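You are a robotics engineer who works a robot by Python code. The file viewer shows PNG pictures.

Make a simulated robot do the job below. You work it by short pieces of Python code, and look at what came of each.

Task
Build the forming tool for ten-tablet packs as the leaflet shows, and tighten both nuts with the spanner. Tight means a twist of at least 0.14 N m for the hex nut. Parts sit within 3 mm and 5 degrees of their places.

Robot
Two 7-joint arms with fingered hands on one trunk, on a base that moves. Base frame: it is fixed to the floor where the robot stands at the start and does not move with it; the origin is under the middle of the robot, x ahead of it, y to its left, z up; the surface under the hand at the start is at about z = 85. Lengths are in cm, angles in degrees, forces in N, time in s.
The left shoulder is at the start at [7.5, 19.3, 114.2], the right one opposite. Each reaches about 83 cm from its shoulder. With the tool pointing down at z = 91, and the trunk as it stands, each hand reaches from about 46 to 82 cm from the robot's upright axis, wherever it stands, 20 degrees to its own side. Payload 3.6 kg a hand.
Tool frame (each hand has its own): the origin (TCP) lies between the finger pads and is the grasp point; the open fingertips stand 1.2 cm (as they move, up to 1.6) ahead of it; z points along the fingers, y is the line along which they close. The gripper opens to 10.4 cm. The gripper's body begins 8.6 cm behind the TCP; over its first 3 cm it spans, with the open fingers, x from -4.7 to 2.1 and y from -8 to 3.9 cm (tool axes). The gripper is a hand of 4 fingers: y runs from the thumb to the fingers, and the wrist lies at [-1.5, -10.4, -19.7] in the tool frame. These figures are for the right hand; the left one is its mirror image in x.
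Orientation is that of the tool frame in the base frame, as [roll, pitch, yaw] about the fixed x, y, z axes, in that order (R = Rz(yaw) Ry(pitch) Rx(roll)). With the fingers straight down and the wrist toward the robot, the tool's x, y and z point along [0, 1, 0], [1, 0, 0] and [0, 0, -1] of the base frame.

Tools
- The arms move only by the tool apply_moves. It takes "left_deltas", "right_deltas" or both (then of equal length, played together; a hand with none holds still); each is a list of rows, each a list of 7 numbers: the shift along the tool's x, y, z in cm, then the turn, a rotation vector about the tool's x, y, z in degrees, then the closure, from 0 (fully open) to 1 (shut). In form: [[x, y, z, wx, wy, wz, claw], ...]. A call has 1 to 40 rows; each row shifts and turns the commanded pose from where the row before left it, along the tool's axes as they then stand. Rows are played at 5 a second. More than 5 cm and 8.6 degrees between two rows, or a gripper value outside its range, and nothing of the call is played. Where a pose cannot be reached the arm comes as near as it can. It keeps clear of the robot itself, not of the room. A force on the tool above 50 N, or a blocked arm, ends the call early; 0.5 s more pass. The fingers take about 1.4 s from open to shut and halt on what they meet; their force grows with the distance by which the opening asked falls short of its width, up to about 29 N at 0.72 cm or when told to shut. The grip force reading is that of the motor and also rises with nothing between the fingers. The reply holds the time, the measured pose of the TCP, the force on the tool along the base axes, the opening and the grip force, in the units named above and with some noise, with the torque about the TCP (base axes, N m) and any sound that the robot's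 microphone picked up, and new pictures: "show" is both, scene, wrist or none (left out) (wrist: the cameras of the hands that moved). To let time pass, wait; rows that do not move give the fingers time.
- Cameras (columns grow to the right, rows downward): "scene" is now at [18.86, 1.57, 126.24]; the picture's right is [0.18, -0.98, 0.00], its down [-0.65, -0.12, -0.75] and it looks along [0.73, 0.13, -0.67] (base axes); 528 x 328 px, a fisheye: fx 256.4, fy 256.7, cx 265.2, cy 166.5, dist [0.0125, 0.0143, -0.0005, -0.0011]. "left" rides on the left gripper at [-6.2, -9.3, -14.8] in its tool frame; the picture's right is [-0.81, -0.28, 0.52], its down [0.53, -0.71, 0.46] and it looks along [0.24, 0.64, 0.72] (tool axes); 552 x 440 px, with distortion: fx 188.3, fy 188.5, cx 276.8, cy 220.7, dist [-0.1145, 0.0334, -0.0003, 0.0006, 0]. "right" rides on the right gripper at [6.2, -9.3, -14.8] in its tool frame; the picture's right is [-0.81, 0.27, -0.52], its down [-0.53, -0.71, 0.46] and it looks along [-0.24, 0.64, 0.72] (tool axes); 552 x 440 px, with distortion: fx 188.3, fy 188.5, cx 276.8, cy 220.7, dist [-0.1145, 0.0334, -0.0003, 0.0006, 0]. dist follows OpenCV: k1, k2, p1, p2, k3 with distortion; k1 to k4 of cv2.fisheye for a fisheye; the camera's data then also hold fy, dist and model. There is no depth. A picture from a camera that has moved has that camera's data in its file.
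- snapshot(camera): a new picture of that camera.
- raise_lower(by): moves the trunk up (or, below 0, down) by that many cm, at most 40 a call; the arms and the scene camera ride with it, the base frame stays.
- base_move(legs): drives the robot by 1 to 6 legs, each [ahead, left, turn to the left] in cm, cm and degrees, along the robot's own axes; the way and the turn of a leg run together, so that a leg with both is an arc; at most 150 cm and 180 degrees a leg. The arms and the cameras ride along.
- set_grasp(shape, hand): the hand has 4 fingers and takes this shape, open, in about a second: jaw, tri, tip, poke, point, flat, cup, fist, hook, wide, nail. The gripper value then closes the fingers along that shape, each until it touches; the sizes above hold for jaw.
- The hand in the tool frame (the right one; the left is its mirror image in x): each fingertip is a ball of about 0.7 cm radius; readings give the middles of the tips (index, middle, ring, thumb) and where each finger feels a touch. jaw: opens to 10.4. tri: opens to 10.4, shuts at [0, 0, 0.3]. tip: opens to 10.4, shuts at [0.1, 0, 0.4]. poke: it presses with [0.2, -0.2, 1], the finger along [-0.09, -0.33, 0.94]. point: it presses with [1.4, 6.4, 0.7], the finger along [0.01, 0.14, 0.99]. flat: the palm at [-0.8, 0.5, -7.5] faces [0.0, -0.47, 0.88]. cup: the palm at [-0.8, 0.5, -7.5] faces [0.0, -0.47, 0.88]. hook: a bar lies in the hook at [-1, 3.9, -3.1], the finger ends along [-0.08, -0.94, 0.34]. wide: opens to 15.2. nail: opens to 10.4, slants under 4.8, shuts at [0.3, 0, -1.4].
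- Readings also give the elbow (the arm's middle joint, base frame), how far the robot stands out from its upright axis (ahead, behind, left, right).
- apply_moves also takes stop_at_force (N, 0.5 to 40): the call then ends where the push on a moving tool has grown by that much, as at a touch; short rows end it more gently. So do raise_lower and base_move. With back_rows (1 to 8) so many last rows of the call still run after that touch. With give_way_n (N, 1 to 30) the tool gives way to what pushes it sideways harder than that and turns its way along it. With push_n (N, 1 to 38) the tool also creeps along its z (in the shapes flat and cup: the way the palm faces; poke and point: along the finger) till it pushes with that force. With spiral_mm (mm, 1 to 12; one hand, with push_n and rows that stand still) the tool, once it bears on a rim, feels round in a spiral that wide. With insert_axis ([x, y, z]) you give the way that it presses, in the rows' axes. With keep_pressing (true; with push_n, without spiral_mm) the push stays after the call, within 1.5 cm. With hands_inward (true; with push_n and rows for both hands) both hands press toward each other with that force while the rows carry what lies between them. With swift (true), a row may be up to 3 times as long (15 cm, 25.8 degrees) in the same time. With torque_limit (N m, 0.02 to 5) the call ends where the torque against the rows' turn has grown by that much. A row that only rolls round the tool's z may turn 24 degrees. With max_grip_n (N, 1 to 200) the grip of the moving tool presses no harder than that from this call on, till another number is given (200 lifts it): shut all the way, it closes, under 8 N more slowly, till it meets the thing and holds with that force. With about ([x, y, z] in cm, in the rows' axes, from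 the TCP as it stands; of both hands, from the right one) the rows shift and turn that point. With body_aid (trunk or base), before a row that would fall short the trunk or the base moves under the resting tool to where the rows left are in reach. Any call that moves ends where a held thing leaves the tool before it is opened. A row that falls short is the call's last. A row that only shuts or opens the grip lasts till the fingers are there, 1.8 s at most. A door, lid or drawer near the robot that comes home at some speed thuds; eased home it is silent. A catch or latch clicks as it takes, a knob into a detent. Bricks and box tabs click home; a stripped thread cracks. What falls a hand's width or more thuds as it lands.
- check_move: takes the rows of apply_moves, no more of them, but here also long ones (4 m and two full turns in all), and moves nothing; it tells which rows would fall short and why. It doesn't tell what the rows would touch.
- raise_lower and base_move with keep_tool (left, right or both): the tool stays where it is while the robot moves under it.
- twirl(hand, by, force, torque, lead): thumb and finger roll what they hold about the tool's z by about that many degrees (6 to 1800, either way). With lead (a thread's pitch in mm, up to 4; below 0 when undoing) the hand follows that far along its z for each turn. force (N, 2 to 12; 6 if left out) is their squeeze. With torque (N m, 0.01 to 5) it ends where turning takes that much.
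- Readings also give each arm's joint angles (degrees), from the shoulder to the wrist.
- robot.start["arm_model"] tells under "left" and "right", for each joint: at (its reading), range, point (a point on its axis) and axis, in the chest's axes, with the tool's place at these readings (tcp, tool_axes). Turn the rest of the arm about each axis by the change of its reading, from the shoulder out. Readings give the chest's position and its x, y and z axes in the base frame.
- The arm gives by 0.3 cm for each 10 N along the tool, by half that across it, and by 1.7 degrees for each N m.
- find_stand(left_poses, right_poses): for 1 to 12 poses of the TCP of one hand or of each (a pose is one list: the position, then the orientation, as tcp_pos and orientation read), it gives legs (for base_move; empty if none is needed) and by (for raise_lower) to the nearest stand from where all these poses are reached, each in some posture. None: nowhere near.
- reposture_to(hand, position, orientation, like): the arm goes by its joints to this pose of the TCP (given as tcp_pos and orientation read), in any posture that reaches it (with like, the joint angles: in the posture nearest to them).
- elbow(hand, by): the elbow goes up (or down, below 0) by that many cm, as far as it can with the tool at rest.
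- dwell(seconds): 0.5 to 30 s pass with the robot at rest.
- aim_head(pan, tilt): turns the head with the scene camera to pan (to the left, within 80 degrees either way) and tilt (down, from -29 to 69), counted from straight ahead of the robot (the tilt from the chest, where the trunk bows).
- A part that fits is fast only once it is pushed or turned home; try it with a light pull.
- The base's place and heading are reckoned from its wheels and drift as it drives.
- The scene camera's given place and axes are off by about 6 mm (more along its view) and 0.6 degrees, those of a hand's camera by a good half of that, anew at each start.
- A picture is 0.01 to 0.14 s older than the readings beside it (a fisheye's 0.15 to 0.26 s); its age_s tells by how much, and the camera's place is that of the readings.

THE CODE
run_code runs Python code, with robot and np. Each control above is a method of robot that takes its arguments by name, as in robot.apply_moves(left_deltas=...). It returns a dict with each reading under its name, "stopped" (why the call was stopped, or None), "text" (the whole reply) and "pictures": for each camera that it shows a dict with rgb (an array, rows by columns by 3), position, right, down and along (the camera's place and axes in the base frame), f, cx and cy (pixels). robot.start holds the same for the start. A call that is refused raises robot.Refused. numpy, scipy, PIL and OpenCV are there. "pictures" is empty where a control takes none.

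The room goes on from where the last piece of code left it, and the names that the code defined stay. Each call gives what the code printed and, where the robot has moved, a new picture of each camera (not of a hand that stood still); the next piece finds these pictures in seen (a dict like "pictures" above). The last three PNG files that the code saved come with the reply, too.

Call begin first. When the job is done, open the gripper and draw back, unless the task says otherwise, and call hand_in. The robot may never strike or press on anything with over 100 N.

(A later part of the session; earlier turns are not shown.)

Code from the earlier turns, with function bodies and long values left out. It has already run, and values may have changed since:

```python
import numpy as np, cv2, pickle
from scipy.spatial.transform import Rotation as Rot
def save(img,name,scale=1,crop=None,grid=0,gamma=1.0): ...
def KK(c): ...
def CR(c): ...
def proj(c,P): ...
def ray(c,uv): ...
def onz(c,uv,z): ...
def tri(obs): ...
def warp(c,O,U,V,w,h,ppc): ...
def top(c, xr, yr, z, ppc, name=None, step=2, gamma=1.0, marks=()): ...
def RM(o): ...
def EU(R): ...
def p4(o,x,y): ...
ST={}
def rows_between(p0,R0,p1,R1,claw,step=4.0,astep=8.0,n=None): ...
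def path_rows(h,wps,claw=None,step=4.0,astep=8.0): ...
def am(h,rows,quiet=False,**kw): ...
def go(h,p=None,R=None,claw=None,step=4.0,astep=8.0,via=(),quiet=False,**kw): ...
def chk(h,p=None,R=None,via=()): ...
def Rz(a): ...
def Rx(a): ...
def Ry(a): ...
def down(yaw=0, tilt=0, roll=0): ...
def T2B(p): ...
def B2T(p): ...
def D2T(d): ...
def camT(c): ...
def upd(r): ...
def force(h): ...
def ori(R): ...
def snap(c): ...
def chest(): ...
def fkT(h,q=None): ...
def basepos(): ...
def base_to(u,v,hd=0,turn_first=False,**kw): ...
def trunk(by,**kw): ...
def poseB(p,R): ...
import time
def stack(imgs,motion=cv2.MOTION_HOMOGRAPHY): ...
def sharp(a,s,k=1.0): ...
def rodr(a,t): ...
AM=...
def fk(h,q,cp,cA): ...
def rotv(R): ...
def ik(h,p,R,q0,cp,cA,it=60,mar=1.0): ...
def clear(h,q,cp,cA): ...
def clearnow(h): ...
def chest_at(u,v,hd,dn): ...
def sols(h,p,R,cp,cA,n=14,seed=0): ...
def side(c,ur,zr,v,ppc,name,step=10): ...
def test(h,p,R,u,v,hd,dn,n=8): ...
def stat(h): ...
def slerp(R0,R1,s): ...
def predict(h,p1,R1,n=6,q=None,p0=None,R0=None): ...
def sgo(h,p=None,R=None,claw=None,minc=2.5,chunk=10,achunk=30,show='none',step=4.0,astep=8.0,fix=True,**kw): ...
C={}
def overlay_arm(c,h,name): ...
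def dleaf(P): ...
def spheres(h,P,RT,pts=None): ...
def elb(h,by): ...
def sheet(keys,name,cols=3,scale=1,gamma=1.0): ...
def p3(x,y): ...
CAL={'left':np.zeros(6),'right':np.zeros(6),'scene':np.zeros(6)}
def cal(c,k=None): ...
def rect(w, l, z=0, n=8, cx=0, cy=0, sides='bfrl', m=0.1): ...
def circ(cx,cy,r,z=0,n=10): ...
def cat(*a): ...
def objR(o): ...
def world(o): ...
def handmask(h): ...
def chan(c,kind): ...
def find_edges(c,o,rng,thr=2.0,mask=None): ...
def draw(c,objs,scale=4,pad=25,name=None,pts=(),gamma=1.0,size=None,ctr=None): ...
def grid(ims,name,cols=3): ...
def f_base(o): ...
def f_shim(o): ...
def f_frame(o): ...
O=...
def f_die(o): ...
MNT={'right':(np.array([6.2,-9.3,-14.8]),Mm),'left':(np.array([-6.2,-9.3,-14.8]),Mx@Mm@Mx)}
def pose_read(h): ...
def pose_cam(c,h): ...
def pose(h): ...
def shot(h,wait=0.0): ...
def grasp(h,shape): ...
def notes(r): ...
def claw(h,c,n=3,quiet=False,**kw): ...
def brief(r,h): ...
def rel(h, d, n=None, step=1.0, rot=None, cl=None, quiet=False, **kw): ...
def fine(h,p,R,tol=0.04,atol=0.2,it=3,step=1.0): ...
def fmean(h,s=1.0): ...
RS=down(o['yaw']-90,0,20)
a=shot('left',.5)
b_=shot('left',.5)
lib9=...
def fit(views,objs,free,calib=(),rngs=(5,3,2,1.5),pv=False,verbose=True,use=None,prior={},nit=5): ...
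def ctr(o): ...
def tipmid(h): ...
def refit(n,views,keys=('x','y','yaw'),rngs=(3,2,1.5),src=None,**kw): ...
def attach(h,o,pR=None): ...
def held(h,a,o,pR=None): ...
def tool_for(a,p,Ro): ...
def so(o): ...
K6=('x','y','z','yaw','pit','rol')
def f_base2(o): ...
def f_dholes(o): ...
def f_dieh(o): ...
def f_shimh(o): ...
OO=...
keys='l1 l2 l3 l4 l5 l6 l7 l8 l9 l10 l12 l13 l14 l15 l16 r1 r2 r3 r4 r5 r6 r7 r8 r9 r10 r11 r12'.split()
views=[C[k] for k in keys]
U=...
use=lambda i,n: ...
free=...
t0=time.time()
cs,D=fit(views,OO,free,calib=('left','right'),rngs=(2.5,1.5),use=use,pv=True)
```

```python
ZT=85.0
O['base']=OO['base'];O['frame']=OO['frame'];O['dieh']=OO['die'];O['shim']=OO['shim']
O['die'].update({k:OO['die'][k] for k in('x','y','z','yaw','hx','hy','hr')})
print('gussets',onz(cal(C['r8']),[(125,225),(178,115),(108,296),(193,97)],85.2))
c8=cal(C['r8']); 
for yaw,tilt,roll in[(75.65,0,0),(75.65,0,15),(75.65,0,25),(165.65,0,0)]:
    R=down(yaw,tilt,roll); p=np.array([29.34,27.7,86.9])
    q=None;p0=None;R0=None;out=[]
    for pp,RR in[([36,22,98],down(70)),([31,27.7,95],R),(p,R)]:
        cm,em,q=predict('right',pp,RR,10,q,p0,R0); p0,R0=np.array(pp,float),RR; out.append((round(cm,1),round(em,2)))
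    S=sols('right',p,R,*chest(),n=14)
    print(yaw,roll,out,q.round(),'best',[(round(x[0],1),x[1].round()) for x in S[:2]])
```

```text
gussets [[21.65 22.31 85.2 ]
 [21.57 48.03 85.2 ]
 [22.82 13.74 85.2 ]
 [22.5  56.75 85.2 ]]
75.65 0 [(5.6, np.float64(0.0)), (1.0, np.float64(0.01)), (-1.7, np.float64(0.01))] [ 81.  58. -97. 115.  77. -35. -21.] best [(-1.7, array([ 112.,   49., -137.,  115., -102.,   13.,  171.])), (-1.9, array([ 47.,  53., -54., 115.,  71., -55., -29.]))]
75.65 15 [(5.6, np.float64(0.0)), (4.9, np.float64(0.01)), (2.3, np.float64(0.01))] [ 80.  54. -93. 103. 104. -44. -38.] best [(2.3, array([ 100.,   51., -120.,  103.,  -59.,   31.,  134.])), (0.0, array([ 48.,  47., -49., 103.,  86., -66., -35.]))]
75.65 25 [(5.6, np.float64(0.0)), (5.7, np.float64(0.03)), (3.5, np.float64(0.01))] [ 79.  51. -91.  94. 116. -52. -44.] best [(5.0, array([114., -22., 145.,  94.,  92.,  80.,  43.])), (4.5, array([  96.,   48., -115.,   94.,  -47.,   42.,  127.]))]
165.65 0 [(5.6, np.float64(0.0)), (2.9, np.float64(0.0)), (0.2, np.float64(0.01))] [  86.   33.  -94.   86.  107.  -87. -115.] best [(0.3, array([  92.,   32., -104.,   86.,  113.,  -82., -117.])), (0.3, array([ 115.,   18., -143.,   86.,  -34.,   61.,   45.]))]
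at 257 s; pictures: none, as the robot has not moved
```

```python
for p in([39.5,28,87],[39.5,25,87],[51.8,34.3,89]):
    S=sols('right',p,down(-5.3),*chest(),n=16); print(p,[(round(x[0],1),x[1].round()) for x in S if x[1][5]<0][:3])
grasp('right','tip')
RD1=down(75.65,0,25)
sgo('right',[38,24,99],down(70,0,15))
sgo('right',[30,27.7,93],RD1,chunk=4)
c=shot('right',.5); o=refit('dieh',[c]); print(ST['right_fingertips'],ST['right_opening'])
draw(c,[O['die']],5,size=(150,150),name='a.png');
```

```text
[39.5, 28, 87] [(-6.2, array([ 32.,  18., -31., 112.,   0., -85.,  40.])), (-6.2, array([ 22., -21.,   1., 112., -21., -77.,  -3.])), (-6.2, array([ 22., -16.,  -3., 112., -19., -79.,   2.]))]
[39.5, 25, 87] [(-6.2, array([ 43.,  36., -47., 113.,  12., -81.,  58.])), (-6.2, array([ 28.,  17., -22., 113.,   1., -84.,  32.])), (-6.2, array([ 23., -20.,   6., 113., -17., -78.,  -8.]))]
[51.8, 34.3, 89] [(-6.0, array([ 46., -21.,   1.,  79., -26., -72.,   9.])), (-6.0, array([ 46., -21.,   1.,  79., -26., -72.,   9.])), (-6.1, array([ 46., -20.,  -0.,  79., -25., -72.,  10.]))]
right at [37.96 24.04 98.94] [70.   0.3 15. ] q [ 92.  55. -84.  94. 114. -60. -36.] clear 9.4 op 9.71 F [ 0.1 -0.3 -0.6]
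right at [29.94 27.61 92.81] [75.6 -0.2 25.4] q [ 84.  53. -88.  99. 117. -57. -37.] clear 4.8 op 9.71 F [-0.2 -0.3 -0.5]
n 29 med|res| 0.11 dieh x=29.44(0.01) y=27.49(0.01) yaw=-14.17(0.28)
[[0.05, 5.81, 0.19], [-0.89, -0.46, -4.7], [-2.52, -0.74, -5.6], [-0.05, -5.89, 0.09]] 9.71
at 270 s; pictures: scene, right, a.png
```

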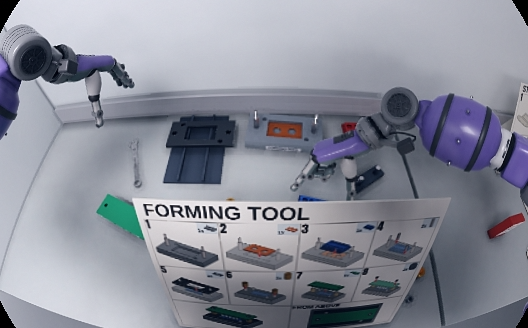

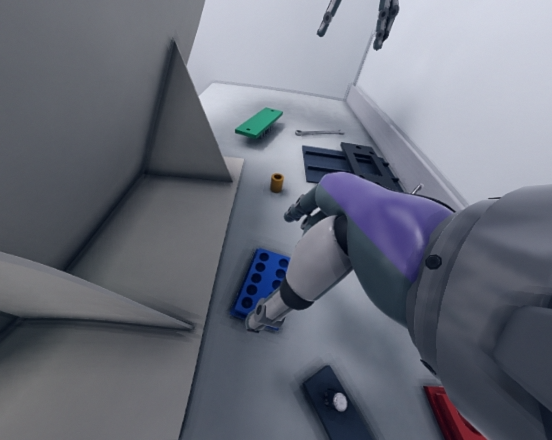

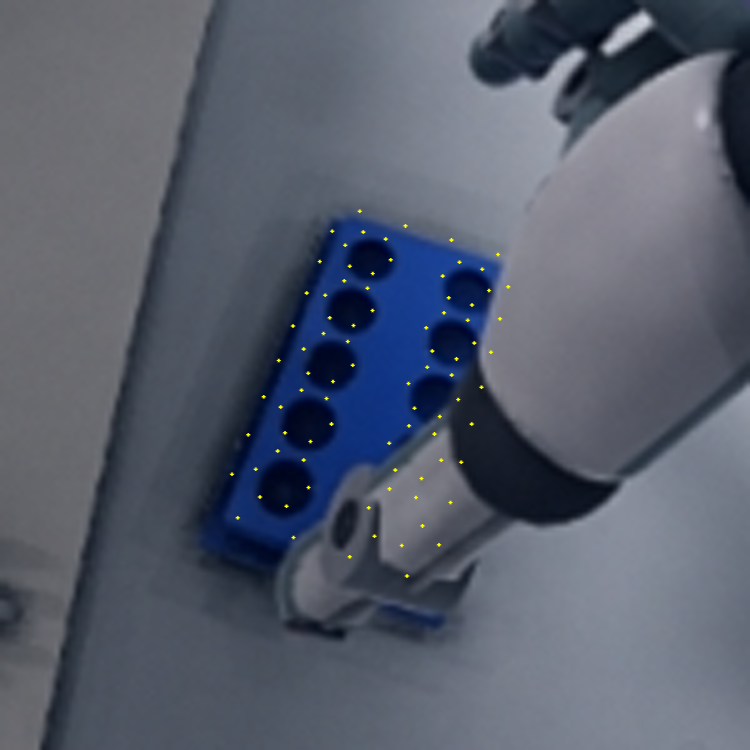

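```python
def family(h,p,R,q,cp=None,cA=None,n=40):
    if cp is None: cp,cA=chest()
    p=np.asarray(p,float); q,e=ik(h,p,R,q,cp,cA,it=150); out=[]
    if e>0.1: return out
    for sg in(1,-1):
        qq=q.copy(); prev=None
        for i in range(n):
            P,RT,pts,axs=fk(h,qq,cp,cA); J=np.vstack([np.cross(axs,P-pts).T,20*axs.T]); nv=np.linalg.svd(J)[2][-1]
            if prev is None: nv*=sg*np.sign(nv[2]+1e-9)
            elif nv@prev<0: nv=-nv
            prev=nv; out.append((pts[3][2],clear(h,qq,cp,cA),qq.copy()))
            q2=qq+12*nv; rg=AM[h]['rg']
            if (q2<rg[:,0]+1).any() or (q2>rg[:,1]-1).any(): break
            qq,e=ik(h,p,R,q2,cp,cA)
            if e>0.1: break
    return sorted(out,key=lambda x:x[0])
def showfam(h,p,R,q=None,**kw):
    if q is None: q=[100,50,-110,95,70,-40,40]
    F=family(h,p,R,q,**kw); F=[f for f in F if f[0]>112]
    print(np.round(p,1),ori(R).round(),[(round(float(f[0])),round(f[1],1)) for f in F[::2]],F[-1][2].round() if F else None)
for p,R in[([39.5,28,87],down(-5.3)),([39.5,25,87],down(15)),([39.5,27,87],down(40)),([51.8,34.3,89],down(-5.3)),([51.8,34.3,89],down(84.7,0,-15)),([39.5,28,87],down(84.7,0,-15))]: showfam('right',p,R)
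```

```text
[39.5 28.  87. ] [-5. -0.  0.] [(113, -2.5), (117, -0.7), (121, 1.3), (124, 2.2), (128, 3.5)] [ 116.   25. -141.  112.   32.  -57.  126.]
[39.5 25.  87. ] [15. -0.  0.] [(113, -1.3), (117, -0.3), (121, 0.6), (123, 1.1), (126, 2.3)] [ 117.   36. -143.  112.   20.  -40.  108.]
[39.5 27.  87. ] [40. -0.  0.] [(113, 0.5), (117, 1.3), (121, 2.2), (122, 2.7), (125, 3.5), (128, 4.2)] [ 118.   36. -145.  107.   17.  -19.   90.]
[51.8 34.3 89. ] [-5. -0.  0.] [(113, -2.3), (118, 1.7), (120, 3.6), (124, 7.0), (128, 9.8)] [ 115.    9. -139.   80.   57.  -42.  105.]
[51.8 34.3 89. ] [ 85.  -0. -15.] [(113, -1.5), (117, 1.2), (120, 3.6), (121, 4.6), (123, 6.2), (125, 7.6)] [ 109.   19. -133.   66.  159.  -23.  -90.]
[39.5 28.  87. ] [ 85.  -0. -15.] [(113, 1.7), (117, 2.6), (120, 3.5), (124, 4.5), (126, 4.9), (127, 5.5), (128, 5.7), (128, 5.8)] [ 118.   35. -145.  101.  161.   -3.  -98.]
at 270 s; pictures: none, as the robot has not moved
```

```python
sc=shot('scene'); print(onz(sc,[(134.5,198),(449,197.5)],111.1))
O['dieh'].update(x=o['x'],y=o['y'],yaw=o['yaw'])
TM=tipmid('right'); tgt=ctr(O['dieh'])+[0,0,-0.3]-RD1@TM
sgo('right',tgt+[0,0,2.2],RD1,chunk=3); fine('right',tgt+[0,0,2.2],RD1,tol=.1)
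c=shot('right',.5); o=refit('dieh',[c]); p,R=pose('right'); tp=c['tips'][[0,3]]@R.T+p; print(tp,(tp-ctr(o))@objR(o))
draw(c,[o],5,size=(170,190),name='a.png',pts=np.vstack([tp,tp-[0,0,2.2]]),ctr=p);
```

```text
[[ 18.3   54.81 111.1 ]
 [ 18.46  14.13 111.1 ]]
right at [29.58 27.47 88.72] [75.6 -0.1 25. ] q [ 81.  52. -90.  95. 117. -54. -42.] clear 4.1 op 9.71 F [0.4 0.1 0. ]
right fine [29.53 27.49 88.79] [75.6  0.3 25.2] err [ 0.02 -0.03 -0.02] clr 4.2
n 35 med|res| 0.09 dieh x=29.25(0.01) y=27.60(0.01) yaw=-14.29(0.21)
[[30.87 33.14 88.67]
 [28.09 21.77 88.66]] [[ 0.2   5.77  1.88]
 [ 0.31 -5.93  1.87]]
at 280 s; pictures: scene, right, a.png
```

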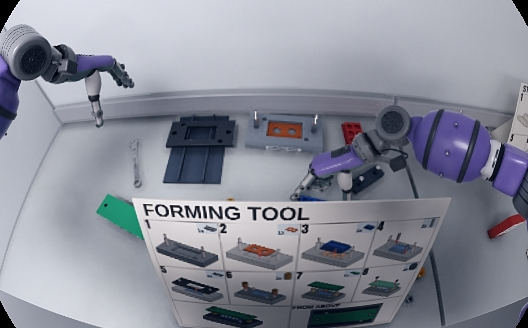

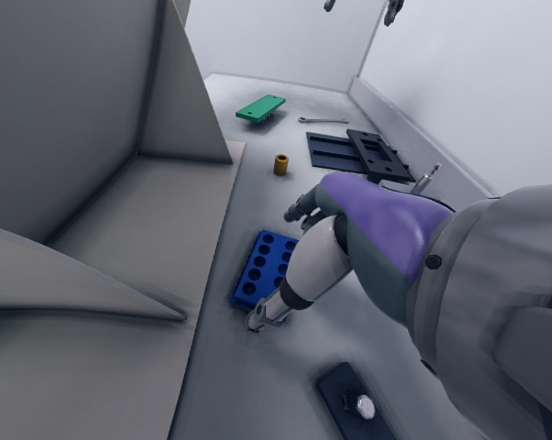

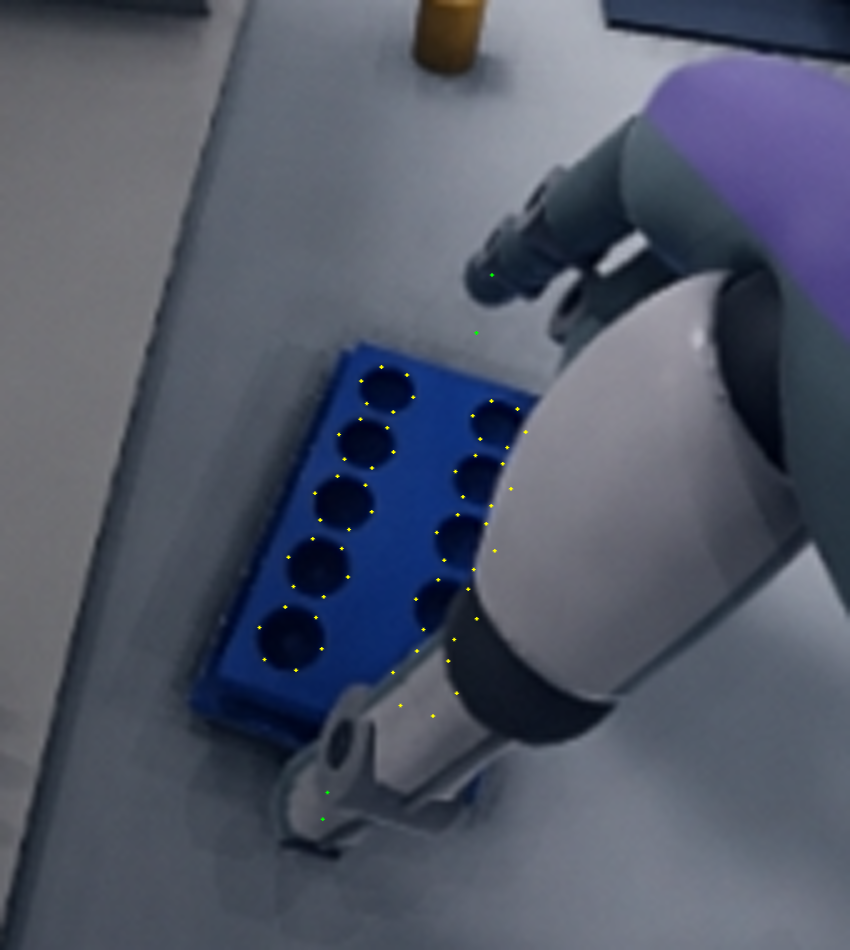

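```python
r=rel('right',[-0.2,0.12,-2.15],step=0.3,stop_at_force=3)
r=claw('right',1.0,n=6,max_grip_n=15)
a=shot('right'); o=refit('dieh',[a],src=o); A=attach('right',o); print(A['t'])
f0=fmean('right')
r=rel('right',[0,0,0.7],step=0.15)
print(f0,fmean('right'))
b_=shot('right')
grid([draw(a,[o],4,size=(170,190)),draw(b_,[held('right',A,o)],4,size=(170,190))],'a.png',2)
```

```text
t 284.0 right p [29.49 27.72 86.54] ytr [75.6  0.5 25.1] F [-0.5  0.5  0.5] T [ 0.01  0.   -0.02] op 9.71 gf 0.0 clr 3.7  []
right claw 1.0 op 7.99 gf 14.8 tips [[0.1, 4.7, 0.51], [-0.93, -0.27, -5.73], [-2.52, -0.51, -6.38], [0.09, -4.72, 0.29]] F [-0.2 -0.6  2.9] ['left_mean force: [-0.15, 0.05, -0.07]', 'right_mean force: [-0.19, -0.21, 1.94]', 'right_touch: [[0.12, 4.3, 0.38], -, -, [-0.02, -4.13, 0.43]]']
n 35 med|res| 0.1 dieh x=29.53(0.01) y=27.72(0.01) yaw=-14.35(0.19)
[ 0.19  0.04 -0.01]
t 289.5 right p [29.51 27.58 87.28] ytr [75.5  0.4 25. ] F [ 0.6  0.8 -1.4] T [-0.03 -0.02 -0.01] op 8.1 gf 15.1 clr 3.8  ['right_touch: [[-0.02, 4.3, 0.27], -, -, [0.02, -4.06, 0.44]]']
(array([ 0.13, -0.7 ,  3.1 ]), array([ 0.02, -0.  , -0.03])) (array([-0.25,  0.76, -1.8 ]), array([ 0.01,  0.  , -0.01]))
at 290 s; pictures: scene, right, a.png
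```

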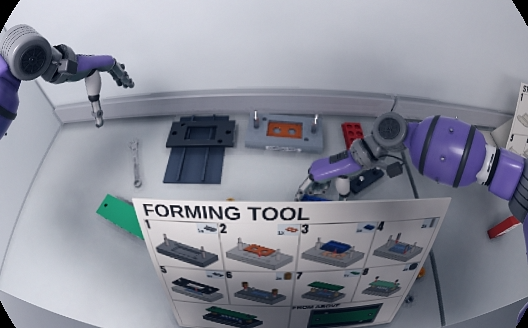

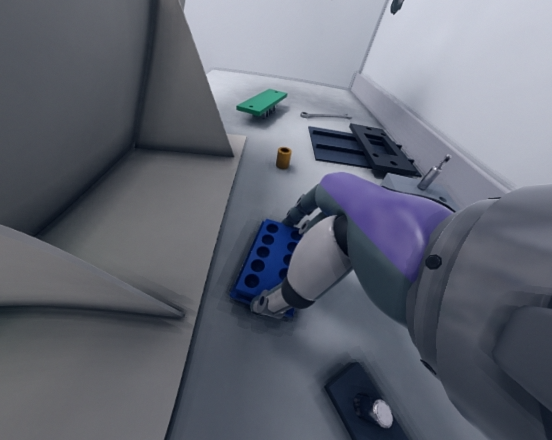

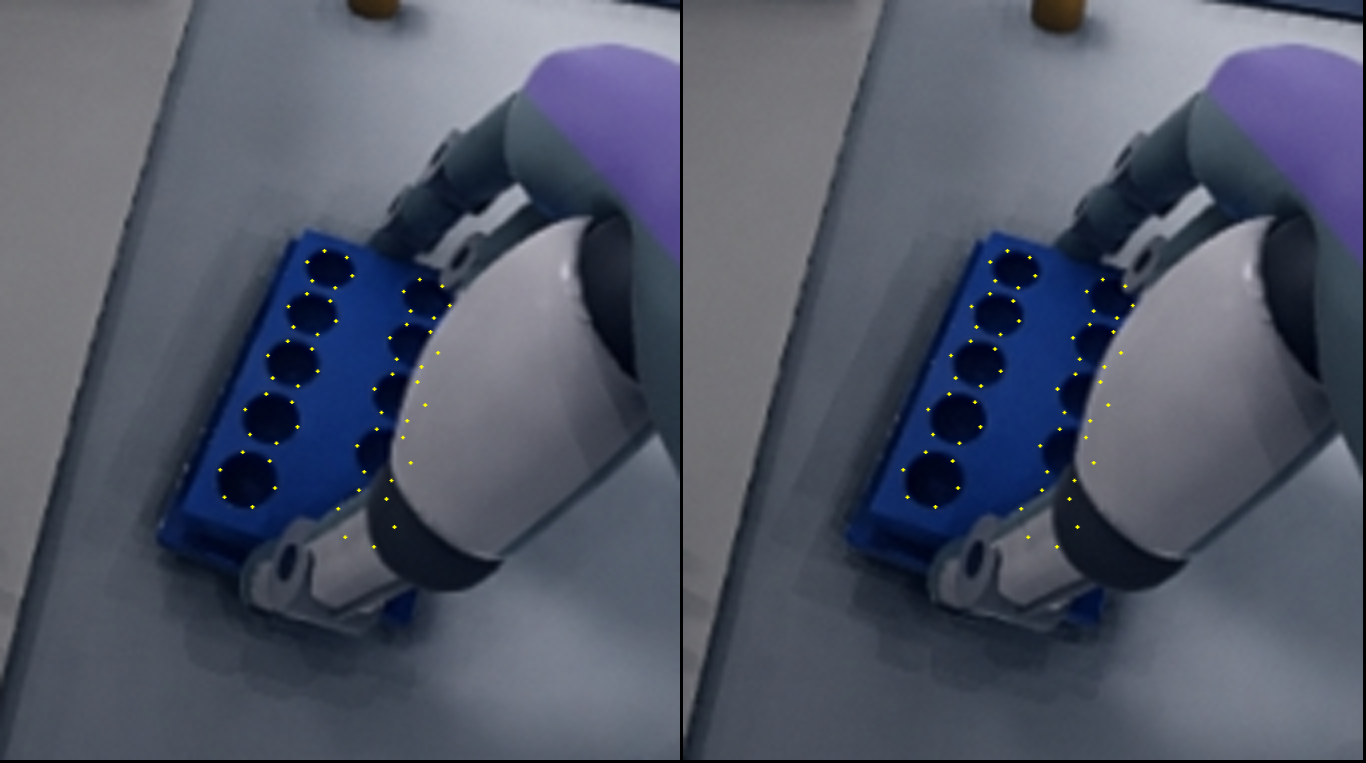

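```python
pT,RT_=tool_for(A,[39.8,28.5,87.45],Rz(-8)); print(pT,ori(RT_),predict('right',pT,RT_,8))
sgo('right',pT,RT_,chunk=4,step=1.5,astep=3,minc=2.0)
r=rel('right',[0,0,-1.0],step=0.15,stop_at_force=3)
r=claw('right',0.0,n=3)
r=rel('right',[-1,0,4],step=1)
c=shot('right',.4); o=refit('dieh',[c],src=dict(O['dieh'],x=39.8,y=28.5,yaw=-8),rngs=(4,3,2))
draw(c,[o],4,size=(170,190),name='a.png');
```

```text
[39.96 28.44 87.36] [81.83  0.39 25.13] (0.5416970269585804, np.float64(0.002138727450906546), array([ 82.93,  30.43, -85.86,  56.39, 123.11, -71.66, -60.77]))
right q [ 81.  38. -87.  71. 121. -65. -55.] clear 3.3 el [ 20.8   2.5 114.5]
Traceback (most recent call last):
  File "code51", line 3, in <module>
    sgo('right',pT,RT_,chunk=4,step=1.5,astep=3,minc=2.0)
    ~~~^^^^^^^^^^^^^^^^^^^^^^^^^^^^^^^^^^^^^^^^^^^^^^^^^^
RuntimeError: chunk 3/3: predicted clearance 0.5, ik err 0.0, q [ 83.  30. -86.  56. 123. -72. -61.]
at 292 s; pictures: scene, right
```

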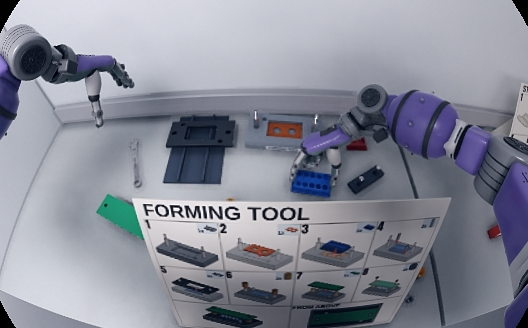

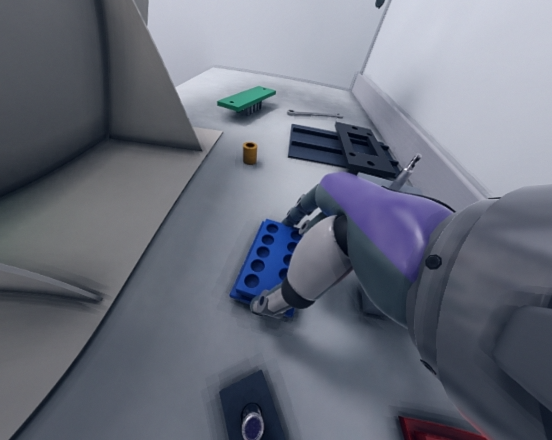

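```python
elb('right',7)
print(predict('right',pT,RT_,8))
sgo('right',pT,RT_,chunk=4,step=1.5,astep=3,minc=2.0)
r=rel('right',[0,0,-1.0],step=0.15,stop_at_force=3)
r=claw('right',0.0,n=3)
r=rel('right',[-1,0,4],step=1)
c=shot('right',.4); o=refit('dieh',[c],src=dict(O['dieh'],x=39.8,y=28.5,yaw=-8),rngs=(4,3,2))
draw(c,[o],4,size=(170,190),name='a.png');
```

```text
right q [ 101.   33. -124.   70.  153.  -53.  -70.] clear 6.2 el [ 23.7   4.8 121.5]
(4.121546141754756, np.float64(0.018436876047058102), array([  97.82,   26.67, -121.06,   55.39,  155.43,  -62.04,  -73.53]))
right at [39.91 28.25 87.41] [81.8  0.3 25. ] q [  96.   28. -117.   55.  151.  -63.  -72.] clear 3.7 op 8.11 F [ 0.1  0.3 -2.5]
t 296.6 right p [39.99 28.29 86.8 ] ytr [81.7  0.3 24.9] F [-0.2  0.3  0.6] T [ 0.07 -0.01 -0.01] op 8.03 gf 14.6 clr 2.1 STOP: stopped in row 7 (right hand): the force on the tool changed by as much as was asked; the commanded pose now lies on the row's line, as far along as the tool got ['right_touch: [[-0.02, 4.36, 0.22], -, -, [-0.04, -4.14, 0.33]]', "stopped in row 7 (right hand): the force on the tool changed by as much as was asked; the commanded pose now lies on the row's line, as far along as the tool got"]
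right claw 0.0 op 9.05 gf 0.0 tips [[-0.02, 5.84, 0.21], [-0.99, -0.38, -4.69], [-2.46, -0.68, -5.48], [0.03, -6.05, 0.09]] F [-0.3  0.4 -0.4] ['left_mean force: [-0.07, -0.06, -0.03]', 'right_mean force: [-0.05, 0.09, 0.01]']
t 304.4 right p [39.04 28.26 90.62] ytr [81.7  0.3 24.9] F [-0.4 -0.   0.3] T [ 0.03 -0.01  0.03] op 9.05 gf 0.0 clr 4.8  []
Traceback (most recent call last):
  File "code52", line 8, in <module>
    c=shot('right',.4); o=refit('dieh',[c],src=dict(O['dieh'],x=39.8,y=28.5,yaw=-8),rngs=(4,3,2))
Refused: 0.4 is not a number from 0.5 to 30
at 305 s; pictures: scene, right
```

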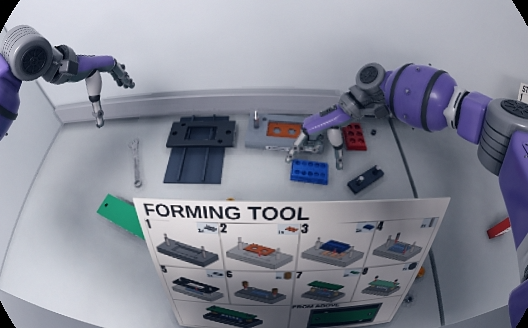

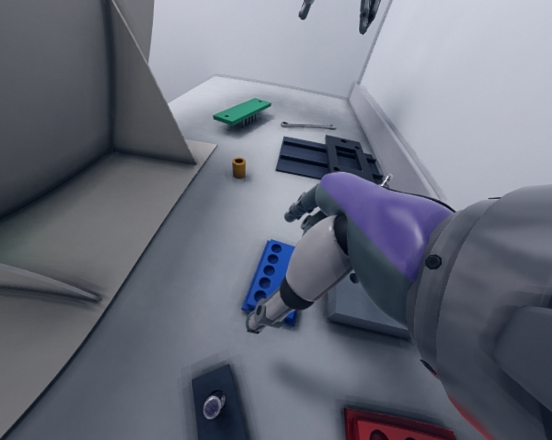

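```python
sgo('right',[39,27,98],down(70,0,10))
sgo('right',[42,24,101],down(25))
grasp('right','jaw')
c=shot('right',.5); o=refit('dieh',[c],src=dict(O['dieh'],x=39.8,y=28.4,yaw=-8),rngs=(4,3,2)); O['dieh'].update(o)
for h in('left','right'): showfam(h,[39.8,28.4,87],down(-8))
draw(c,[o],4,size=(170,190),name='a.png');
```

```text
right at [38.84 27.   98.01] [70.2  0.1 10.2] q [ 109.   50. -109.   96.  121.  -44.  -38.] clear 10.0 op 9.05 F [0.3 0.2 0.5]
right at [ 42.    24.29 100.86] [25.1  0.1 -0. ] q [ 122.   53. -119.  115.   59.  -43.   54.] clear 9.7 op 9.05 F [-0.6  0.5 -0.3]
n 60 med|res| 0.08 dieh x=39.87(0.01) y=28.51(0.01) yaw=-8.11(0.19)
[39.8 28.4 87. ] [-8. -0.  0.] [(114, -0.9), (116, 0.9), (121, 3.4), (126, 4.0), (130, 4.1)] [ 119.  -16. -145.   88.   52.  -43.  127.]
[39.8 28.4 87. ] [-8. -0.  0.] [(112, -2.6), (117, -0.7), (121, 1.5), (124, 2.4), (128, 3.7)] [ 115.   23. -140.  110.   34.  -58.  127.]
at 315 s; pictures: scene, right, a.png
```

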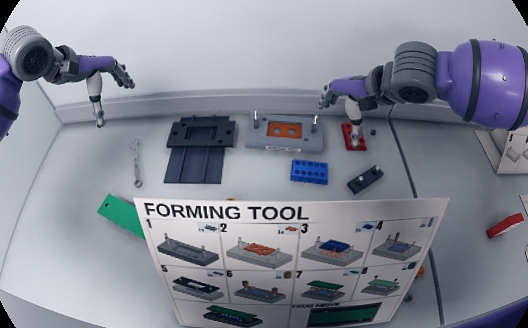

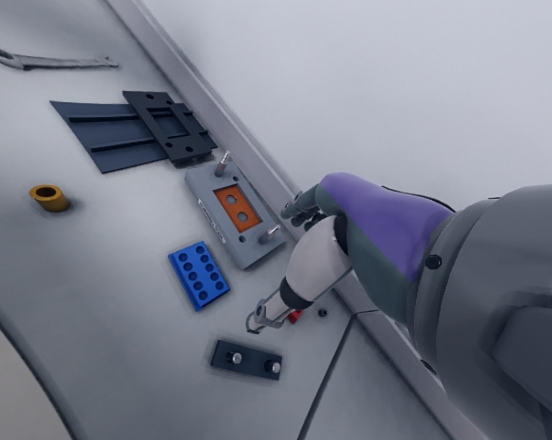

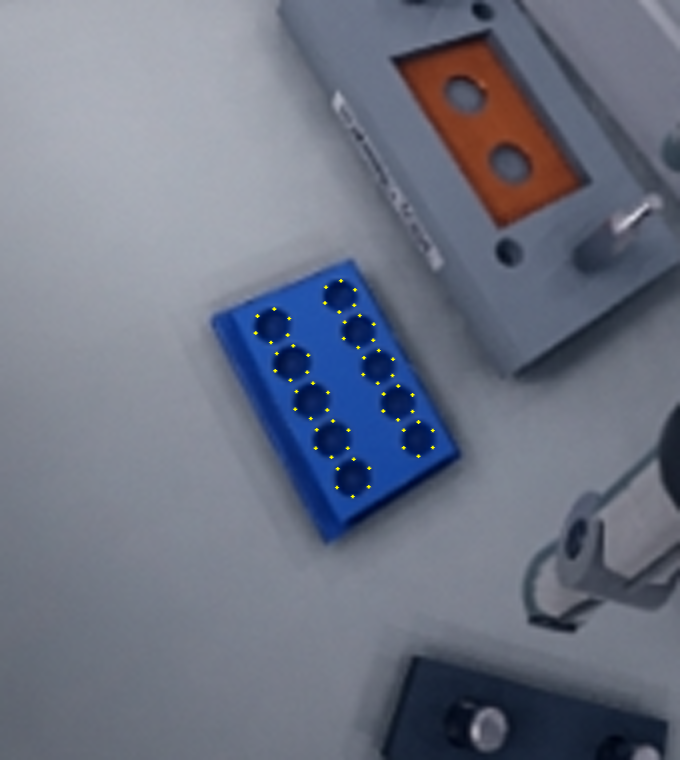

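```python
lib10=r'''
def sgo(h,p=None,R=None,claw=None,minc=2.0,want=4.5,chunk=10,achunk=30,show='none',step=4.0,astep=8.0,**kw):
    p0,R0=pose(h)
    p=p0 if p is None else np.asarray(p,float); R=R0 if R is None else R
    ang=np.linalg.norm(Rot.from_matrix(R0.T@R).as_rotvec(degrees=True))
    n=max(1,int(np.ceil(max(np.linalg.norm(p-p0)/chunk,ang/achunk))))
    for i in range(1,n+1):
        pi=p0+(p-p0)*i/n; Ri=slerp(R0,R,i/n)
        cm,em,q=predict(h,pi,Ri,3)
        if cm<want and ST[h+'_joint angles'][2]>-136:
            upd(robot.elbow(hand=h,by=6.)); cm,em,q=predict(h,pi,Ri,3)
        if (cm<minc and cm<clearnow(h)-0.05) or em>0.5:
            stat(h); raise RuntimeError('chunk %d/%d: predicted clearance %.1f, ik err %.1f, q %s'%(i,n,cm,em,q.round()))
        r=go(h,pi,Ri,claw,step,astep,quiet=True,show=show if i==n else 'none',**kw)
        if r['stopped']: stat(h); raise RuntimeError('stopped: '+str(r['stopped']))
        if np.linalg.norm(pose(h)[0]-pi)>1.0: brief(r,h); stat(h); raise RuntimeError('fell short')
    pp,RR=pose(h); print(h,'at',pp,ori(RR).round(1),'q',np.array(ST[h+'_joint angles']).round(),'clear',clearnow(h),'op',ST[h+'_opening'],'F',force(h).round(1))
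    return r
'''
open('lib10.py','w').write(lib10); exec(lib10)
RD2=down(o['yaw'])
claw('right',.36,max_grip_n=200)
sgo('right',[40,28.5,97],RD2)
sgo('right',[39.9,28.7,90],RD2,chunk=3.5)
c=shot('right',.5); o=refit('dieh',[c]); p,R=pose('right'); tp=c['tips']@R.T+p; print((tp-ctr(o))@objR(o))
draw(c,[o],4,size=(190,190),name='a.png',pts=np.vstack([tp,tp-[0,0,3]]),ctr=p);
```

```text
right claw 0.36 op 6.68 gf 0.1 tips [[0.58, 4.02, 0.41], [-1.07, 4.02, 0.38], [-2.79, 4.06, 0.02], [-0.03, -4.09, 0.24]] F [0.5 0.2 0.4] ['left_mean force: [-0.1, 0.05, 0.02]', 'right_mean force: [-0.01, 0.08, 0.23]']
right at [40.06 28.61 96.84] [-8.3  0.3  0.2] q [ 111.   39. -114.  120.   43.  -75.  103.] clear 6.1 op 6.67 F [-0.4  0.1 -0.2]
right at [39.98 28.64 89.94] [-8.   0.2  0. ] q [ 120.   24. -140.  113.   38.  -58.  126.] clear 5.0 op 6.67 F [ 1.1 -0.4 -0.1]
n 38 med|res| 0.07 dieh x=39.74(0.01) y=28.37(0.01) yaw=-8.12(0.23)
[[ 4.15  0.92  2.7 ]
 [ 4.16 -0.73  2.73]
 [ 4.2  -2.45  3.09]
 [-3.95  0.29  2.85]]
at 325 s; pictures: scene, right, a.png
```

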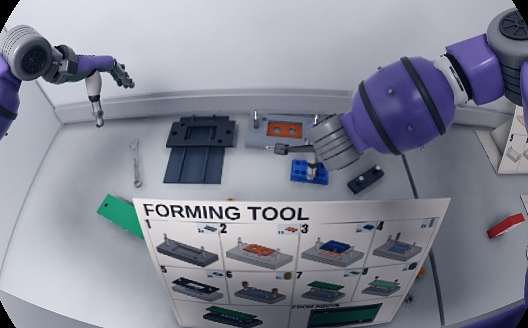

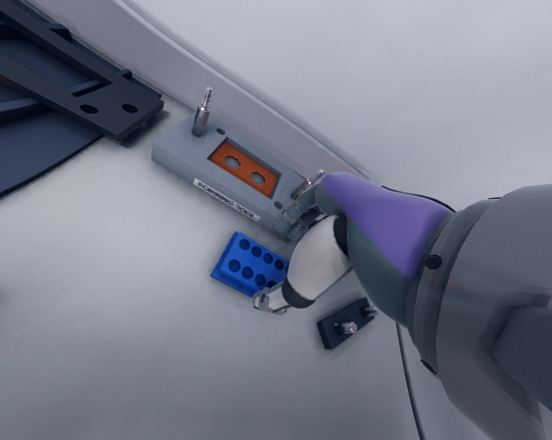

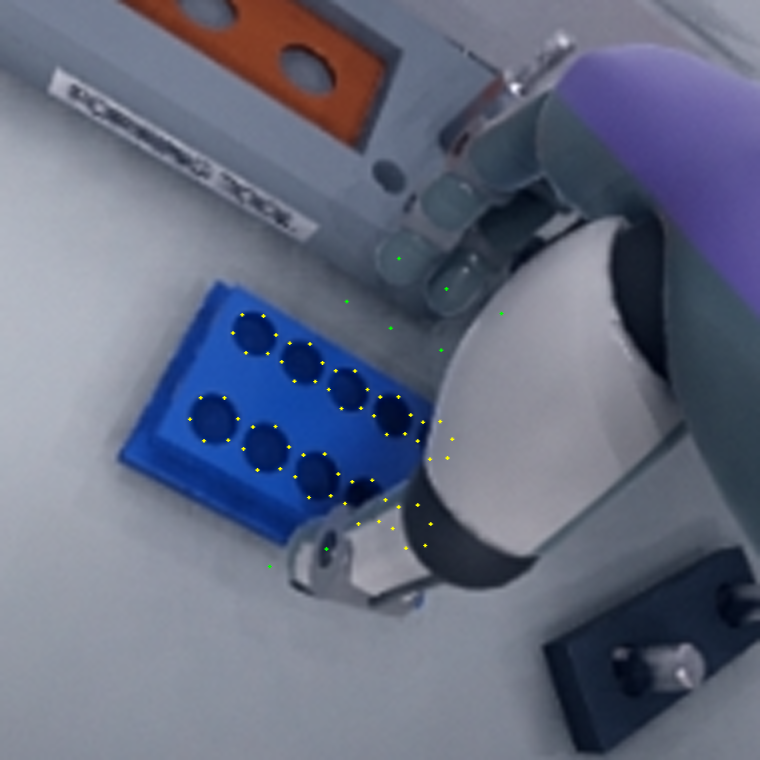

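```python
rel('right',[0,0,2],quiet=True)
grasp('right','tri'); claw('right',.41,n=5)
t=np.array(ST['right_fingertips']); TM=((t[0]+t[1])/2+t[3])/2; print(TM)
tgt=np.array([39.8,28.45,86.8-0.3])-RD2@TM
sgo('right',tgt+[0,0,2],RD2,chunk=3); fine('right',tgt+[0,0,2],RD2,tol=.1)
r=rel('right',tgt-pose('right')[0],step=0.3,stop_at_force=3)
r=claw('right',1.0,n=6,max_grip_n=15)
a=shot('right'); o=refit('dieh',[a],src=o); A=attach('right',o); print(A['t'])
f0=fmean('right',.5)
r=rel('right',[0,0,1.0],step=0.2)
print(f0,fmean('right'))
b_=shot('right')
grid([draw(a,[o],4,size=(150,150)),draw(b_,[held('right',A,o)],4,size=(150,150))],'a.png',2)
```

```text
right claw 0.41 op 6.1 gf 0.1 tips [[0.98, 3.8, 0.34], [-0.85, 3.84, 0.42], [-2.51, -0.69, -5.6], [-0.03, -3.87, 0.31]] F [-0.7  0.1  0.8] ['left_mean force: [-0.15, 0.01, 0.11]', 'right_mean force: [0.05, -0.09, 0.17]']
[ 0.02 -0.03  0.34]
right at [39.96 28.44 88.91] [-8.3 -0.   0. ] q [ 121.   20. -144.  112.   37.  -56.  130.] clear 4.7 op 6.1 F [ 0.3 -0.6  0.8]
right fine [39.85 28.56 88.83] [-8.2  0.1  0. ] err [ 0.03  0.13 -0.01] clr 4.4
t 334.2 right p [39.79 28.31 86.92] ytr [-8.3  0.1 -0.2] F [ 0.4  0.7 -0.3] T [ 0.05 -0.   -0.05] op 6.1 gf 0.1 clr 2.7  []
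right claw 1.0 op 4.14 gf 14.7 tips [[0.88, 2.89, 0.38], [-0.89, 2.89, 0.32], [-2.48, -0.51, -6.47], [-0.03, -2.92, 0.27]] F [ 0.9 -0.3  1.8] ['left_mean force: [0.0, -0.2, 0.05]', 'right_mean force: [0.18, -0.34, 0.13]', 'right_touch: [[0.97, 2.45, 0.38], [-0.87, 2.45, 0.5], -, [0.04, -2.38, 0.35]]']
n 37 med|res| 0.07 dieh x=39.75(0.01) y=28.41(0.01) yaw=-8.28(0.22)
[ 0.08 -0.06  0.15]
t 338.4 right p [39.91 28.34 87.95] ytr [-8.2  0.2 -0.2] F [ 0.   0.3 -2.3] T [ 0.01  0.   -0.01] op 4.11 gf 14.7 clr 2.8  ['right_touch: [[0.94, 2.38, 0.38], [-0.91, 2.43, 0.39], -, [-0.05, -2.46, 0.3]]']
(array([0.44, 0.25, 1.2 ]), array([-0.01, -0.04, -0.02])) (array([ 0.32, -0.32, -2.1 ]), array([-0.01, -0.01,  0.02]))
at 339 s; pictures: scene, right, a.png
```

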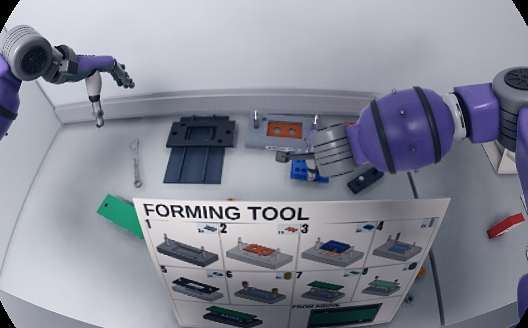

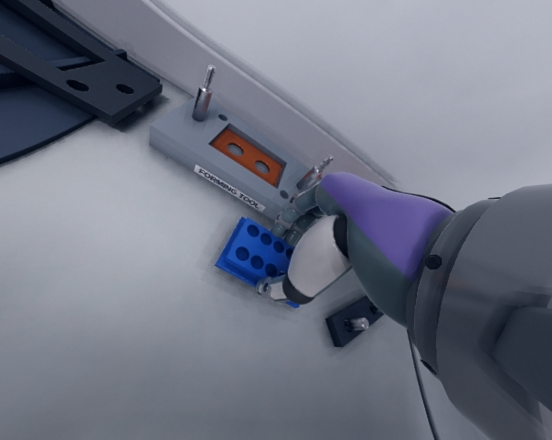

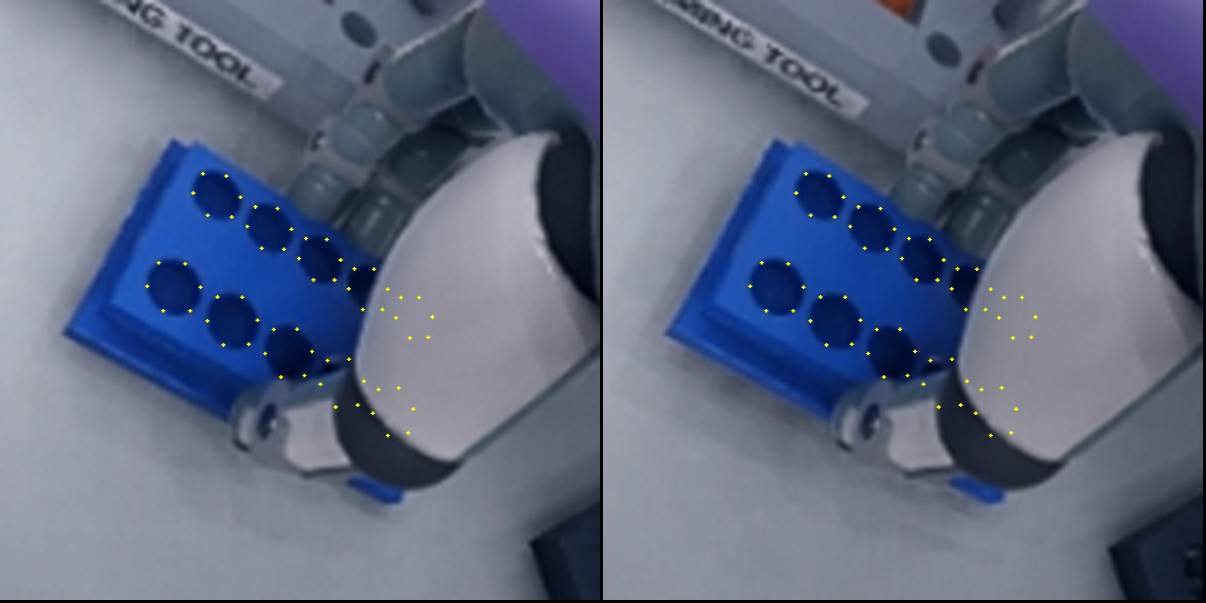

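```python
sgo('right',[40.3,28.5,91.6],step=1.5)
pb=ctr(O['base']); pT,RT_=tool_for(A,pb+[0,0,3.4],objR(O['base'])); print(pT,ori(RT_))
sgo('right',[43,pT[1]+0.8,pT[2]],RT_,step=1.5)
sgo('right',pT,RT_,step=1.5,chunk=5)
def relmeas(h,A,n,nb,show=True,keysn=('x','y','yaw'),size=(190,170),name='a.png',scale=5):
    c=shot(h,.5); o1=refit(n,[c],keysn,src=held(h,A,O[n]),rngs=(2.5,1.5)); ob=refit(nb,[c],rngs=(2.5,1.5))
    d=(ctr(o1)-ctr(ob)); print('rel',d,'dyaw',round(o1['yaw']-ob['yaw'],2),'tilt',round(o1.get('pit',0),1),round(o1.get('rol',0),1))
    if show: draw(c,[o1,ob],scale,size=size,name=name)
    return c,o1,ob
O['dholes']=dict(O['base'],fn=f_dholes)
c,o1,ob=relmeas('right',A,'dieh','base')
```

```text
right at [40.2  28.52 91.63] [-8.2  0.1 -0.2] q [ 121.   26. -137.  115.   40.  -60.  122.] clear 5.5 op 4.11 F [-0.4  0.1 -2.2]
[51.82 34.22 91.56] [-5.34  0.15 -0.24]
right at [42.98 35.04 91.73] [-5.5  0.   0.1] q [ 111.   22. -123.  104.   43.  -65.  110.] clear 6.5 op 4.11 F [-1.3 -0.5 -2.7]
right at [51.48 34.11 91.58] [-5.5  0.3 -0.3] q [ 108.   18. -121.   82.   51.  -54.   94.] clear 7.9 op 4.12 F [ 0.1  0.3 -2.5]
n 37 med|res| 0.09 dieh x=51.56(0.01) y=34.39(0.01) yaw=-5.43(0.23)
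n 21 med|res| 0.11 base x=51.77(0.02) y=34.32(0.01) yaw=-5.56(0.20)
rel [-0.21  0.06  3.32] dyaw 0.12 tilt -0.2 -0.2
at 345 s; pictures: scene, right, a.png
```

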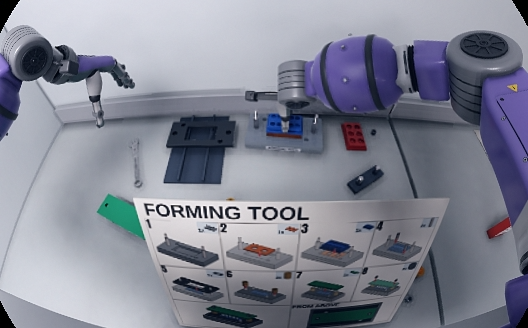

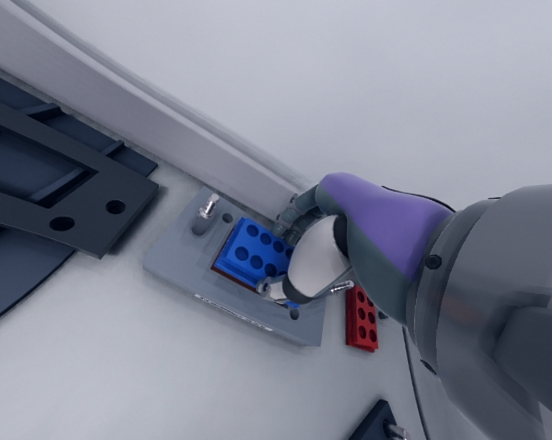

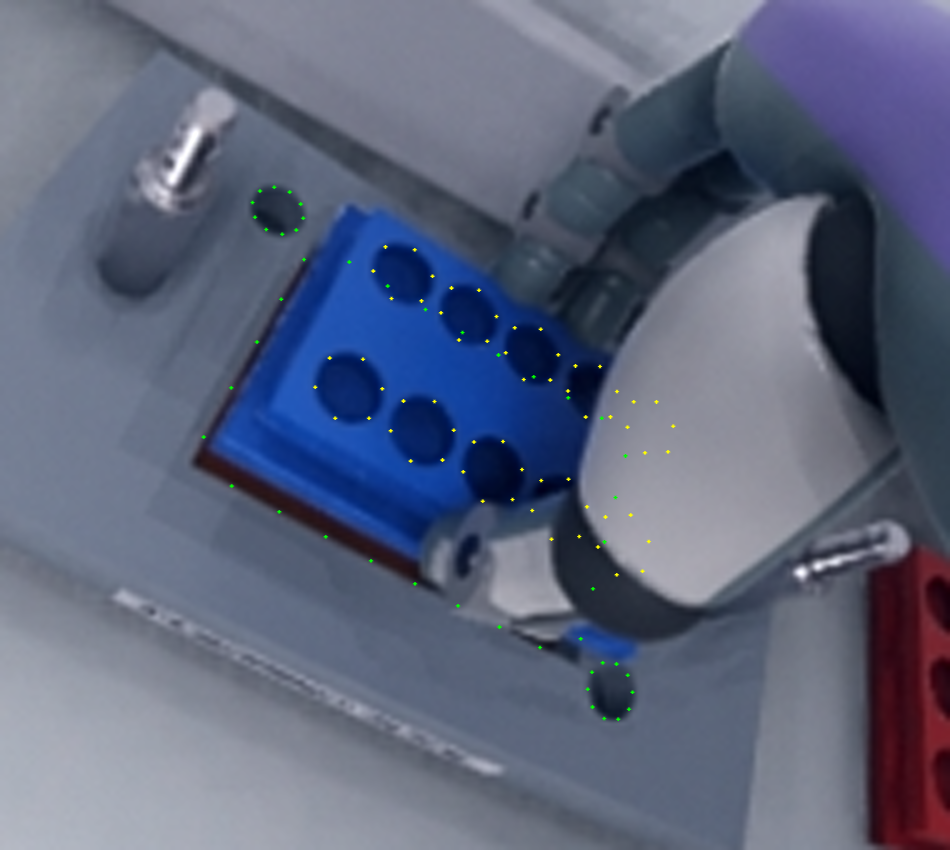

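```python
r=rel('right',[0.21,-0.06,-1.2],step=0.3,stop_at_force=3)
c,o1,ob=relmeas('right',A,'dieh','base',show=False)
d=ctr(ob)-ctr(o1)
if np.linalg.norm(d[:2])>0.05:
    r=rel('right',[d[0],d[1],0],n=2); c,o1,ob=relmeas('right',A,'dieh','base',show=False); d=ctr(ob)-ctr(o1)
r=rel('right',[d[0]*.5,d[1]*.5,-1.4],step=0.12,stop_at_force=3.5)
c,o1,ob=relmeas('right',A,'dieh','base'); print(fmean('right'))
```

```text
t 346.8 right p [51.78 34.15 90.35] ytr [-5.4  0.4 -0.4] F [ 0.6  0.2 -1.8] T [-0.01  0.03 -0.01] op 4.12 gf 15.6 clr 7.3  ['right_touch: [[0.91, 2.39, 0.4], [-0.84, 2.44, 0.4], -, [0.01, -2.37, 0.33]]']
n 37 med|res| 0.09 dieh x=51.70(0.01) y=34.30(0.01) yaw=-5.50(0.23)
n 28 med|res| 0.35 base x=51.73(0.01) y=34.16(0.01) yaw=-5.41(0.14)
rel [-0.03  0.14  2.21] dyaw -0.09 tilt -0.3 -0.2
t 348.1 right p [52.  34.1 90.4] ytr [-5.4  0.4 -0.4] F [-0.6 -0.3 -1.4] T [-0.01  0.01 -0.03] op 4.12 gf 14.7 clr 7.4  ['right_touch: [[0.92, 2.41, 0.4], [-0.82, 2.33, 0.41], -, [0.1, -2.42, 0.35]]']
n 37 med|res| 0.1 dieh x=51.92(0.01) y=34.24(0.01) yaw=-5.46(0.23)
n 25 med|res| 0.16 base x=51.79(0.01) y=34.33(0.01) yaw=-5.47(0.13)
rel [ 0.12 -0.09  2.23] dyaw 0.01 tilt -0.3 -0.1
t 351.7 right p [51.79 33.99 89.28] ytr [-5.6  0.3 -0.4] F [ 0.6  0.1 -2.2] T [0.02 0.04 0.01] op 4.11 gf 14.8 clr 6.8 STOP: stopped in row 12 (right hand): the force on the tool changed by as much as was asked; the commanded pose now lies on the row's line, as far along as the tool got ['right_touch: [[0.9, 2.44, 0.5], [-0.83, 2.4, 0.4], -, [0.05, -2.38, 0.3]]', "stopped in row 12 (right hand): the force on the tool changed by as much as was asked; the commanded pose now lies on the row's line, as far along as the tool got"]
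n 37 med|res| 0.1 dieh x=51.73(0.01) y=34.12(0.01) yaw=-5.47(0.22)
n 30 med|res| 0.23 base x=51.70(0.01) y=34.19(0.01) yaw=-5.48(0.12)
rel [ 0.03 -0.06  1.11] dyaw 0.01 tilt -0.2 -0.1
(array([-0.51,  0.25, -0.2 ]), array([0.04, 0.01, 0.02]))
at 353 s; pictures: scene, right, a.png
```

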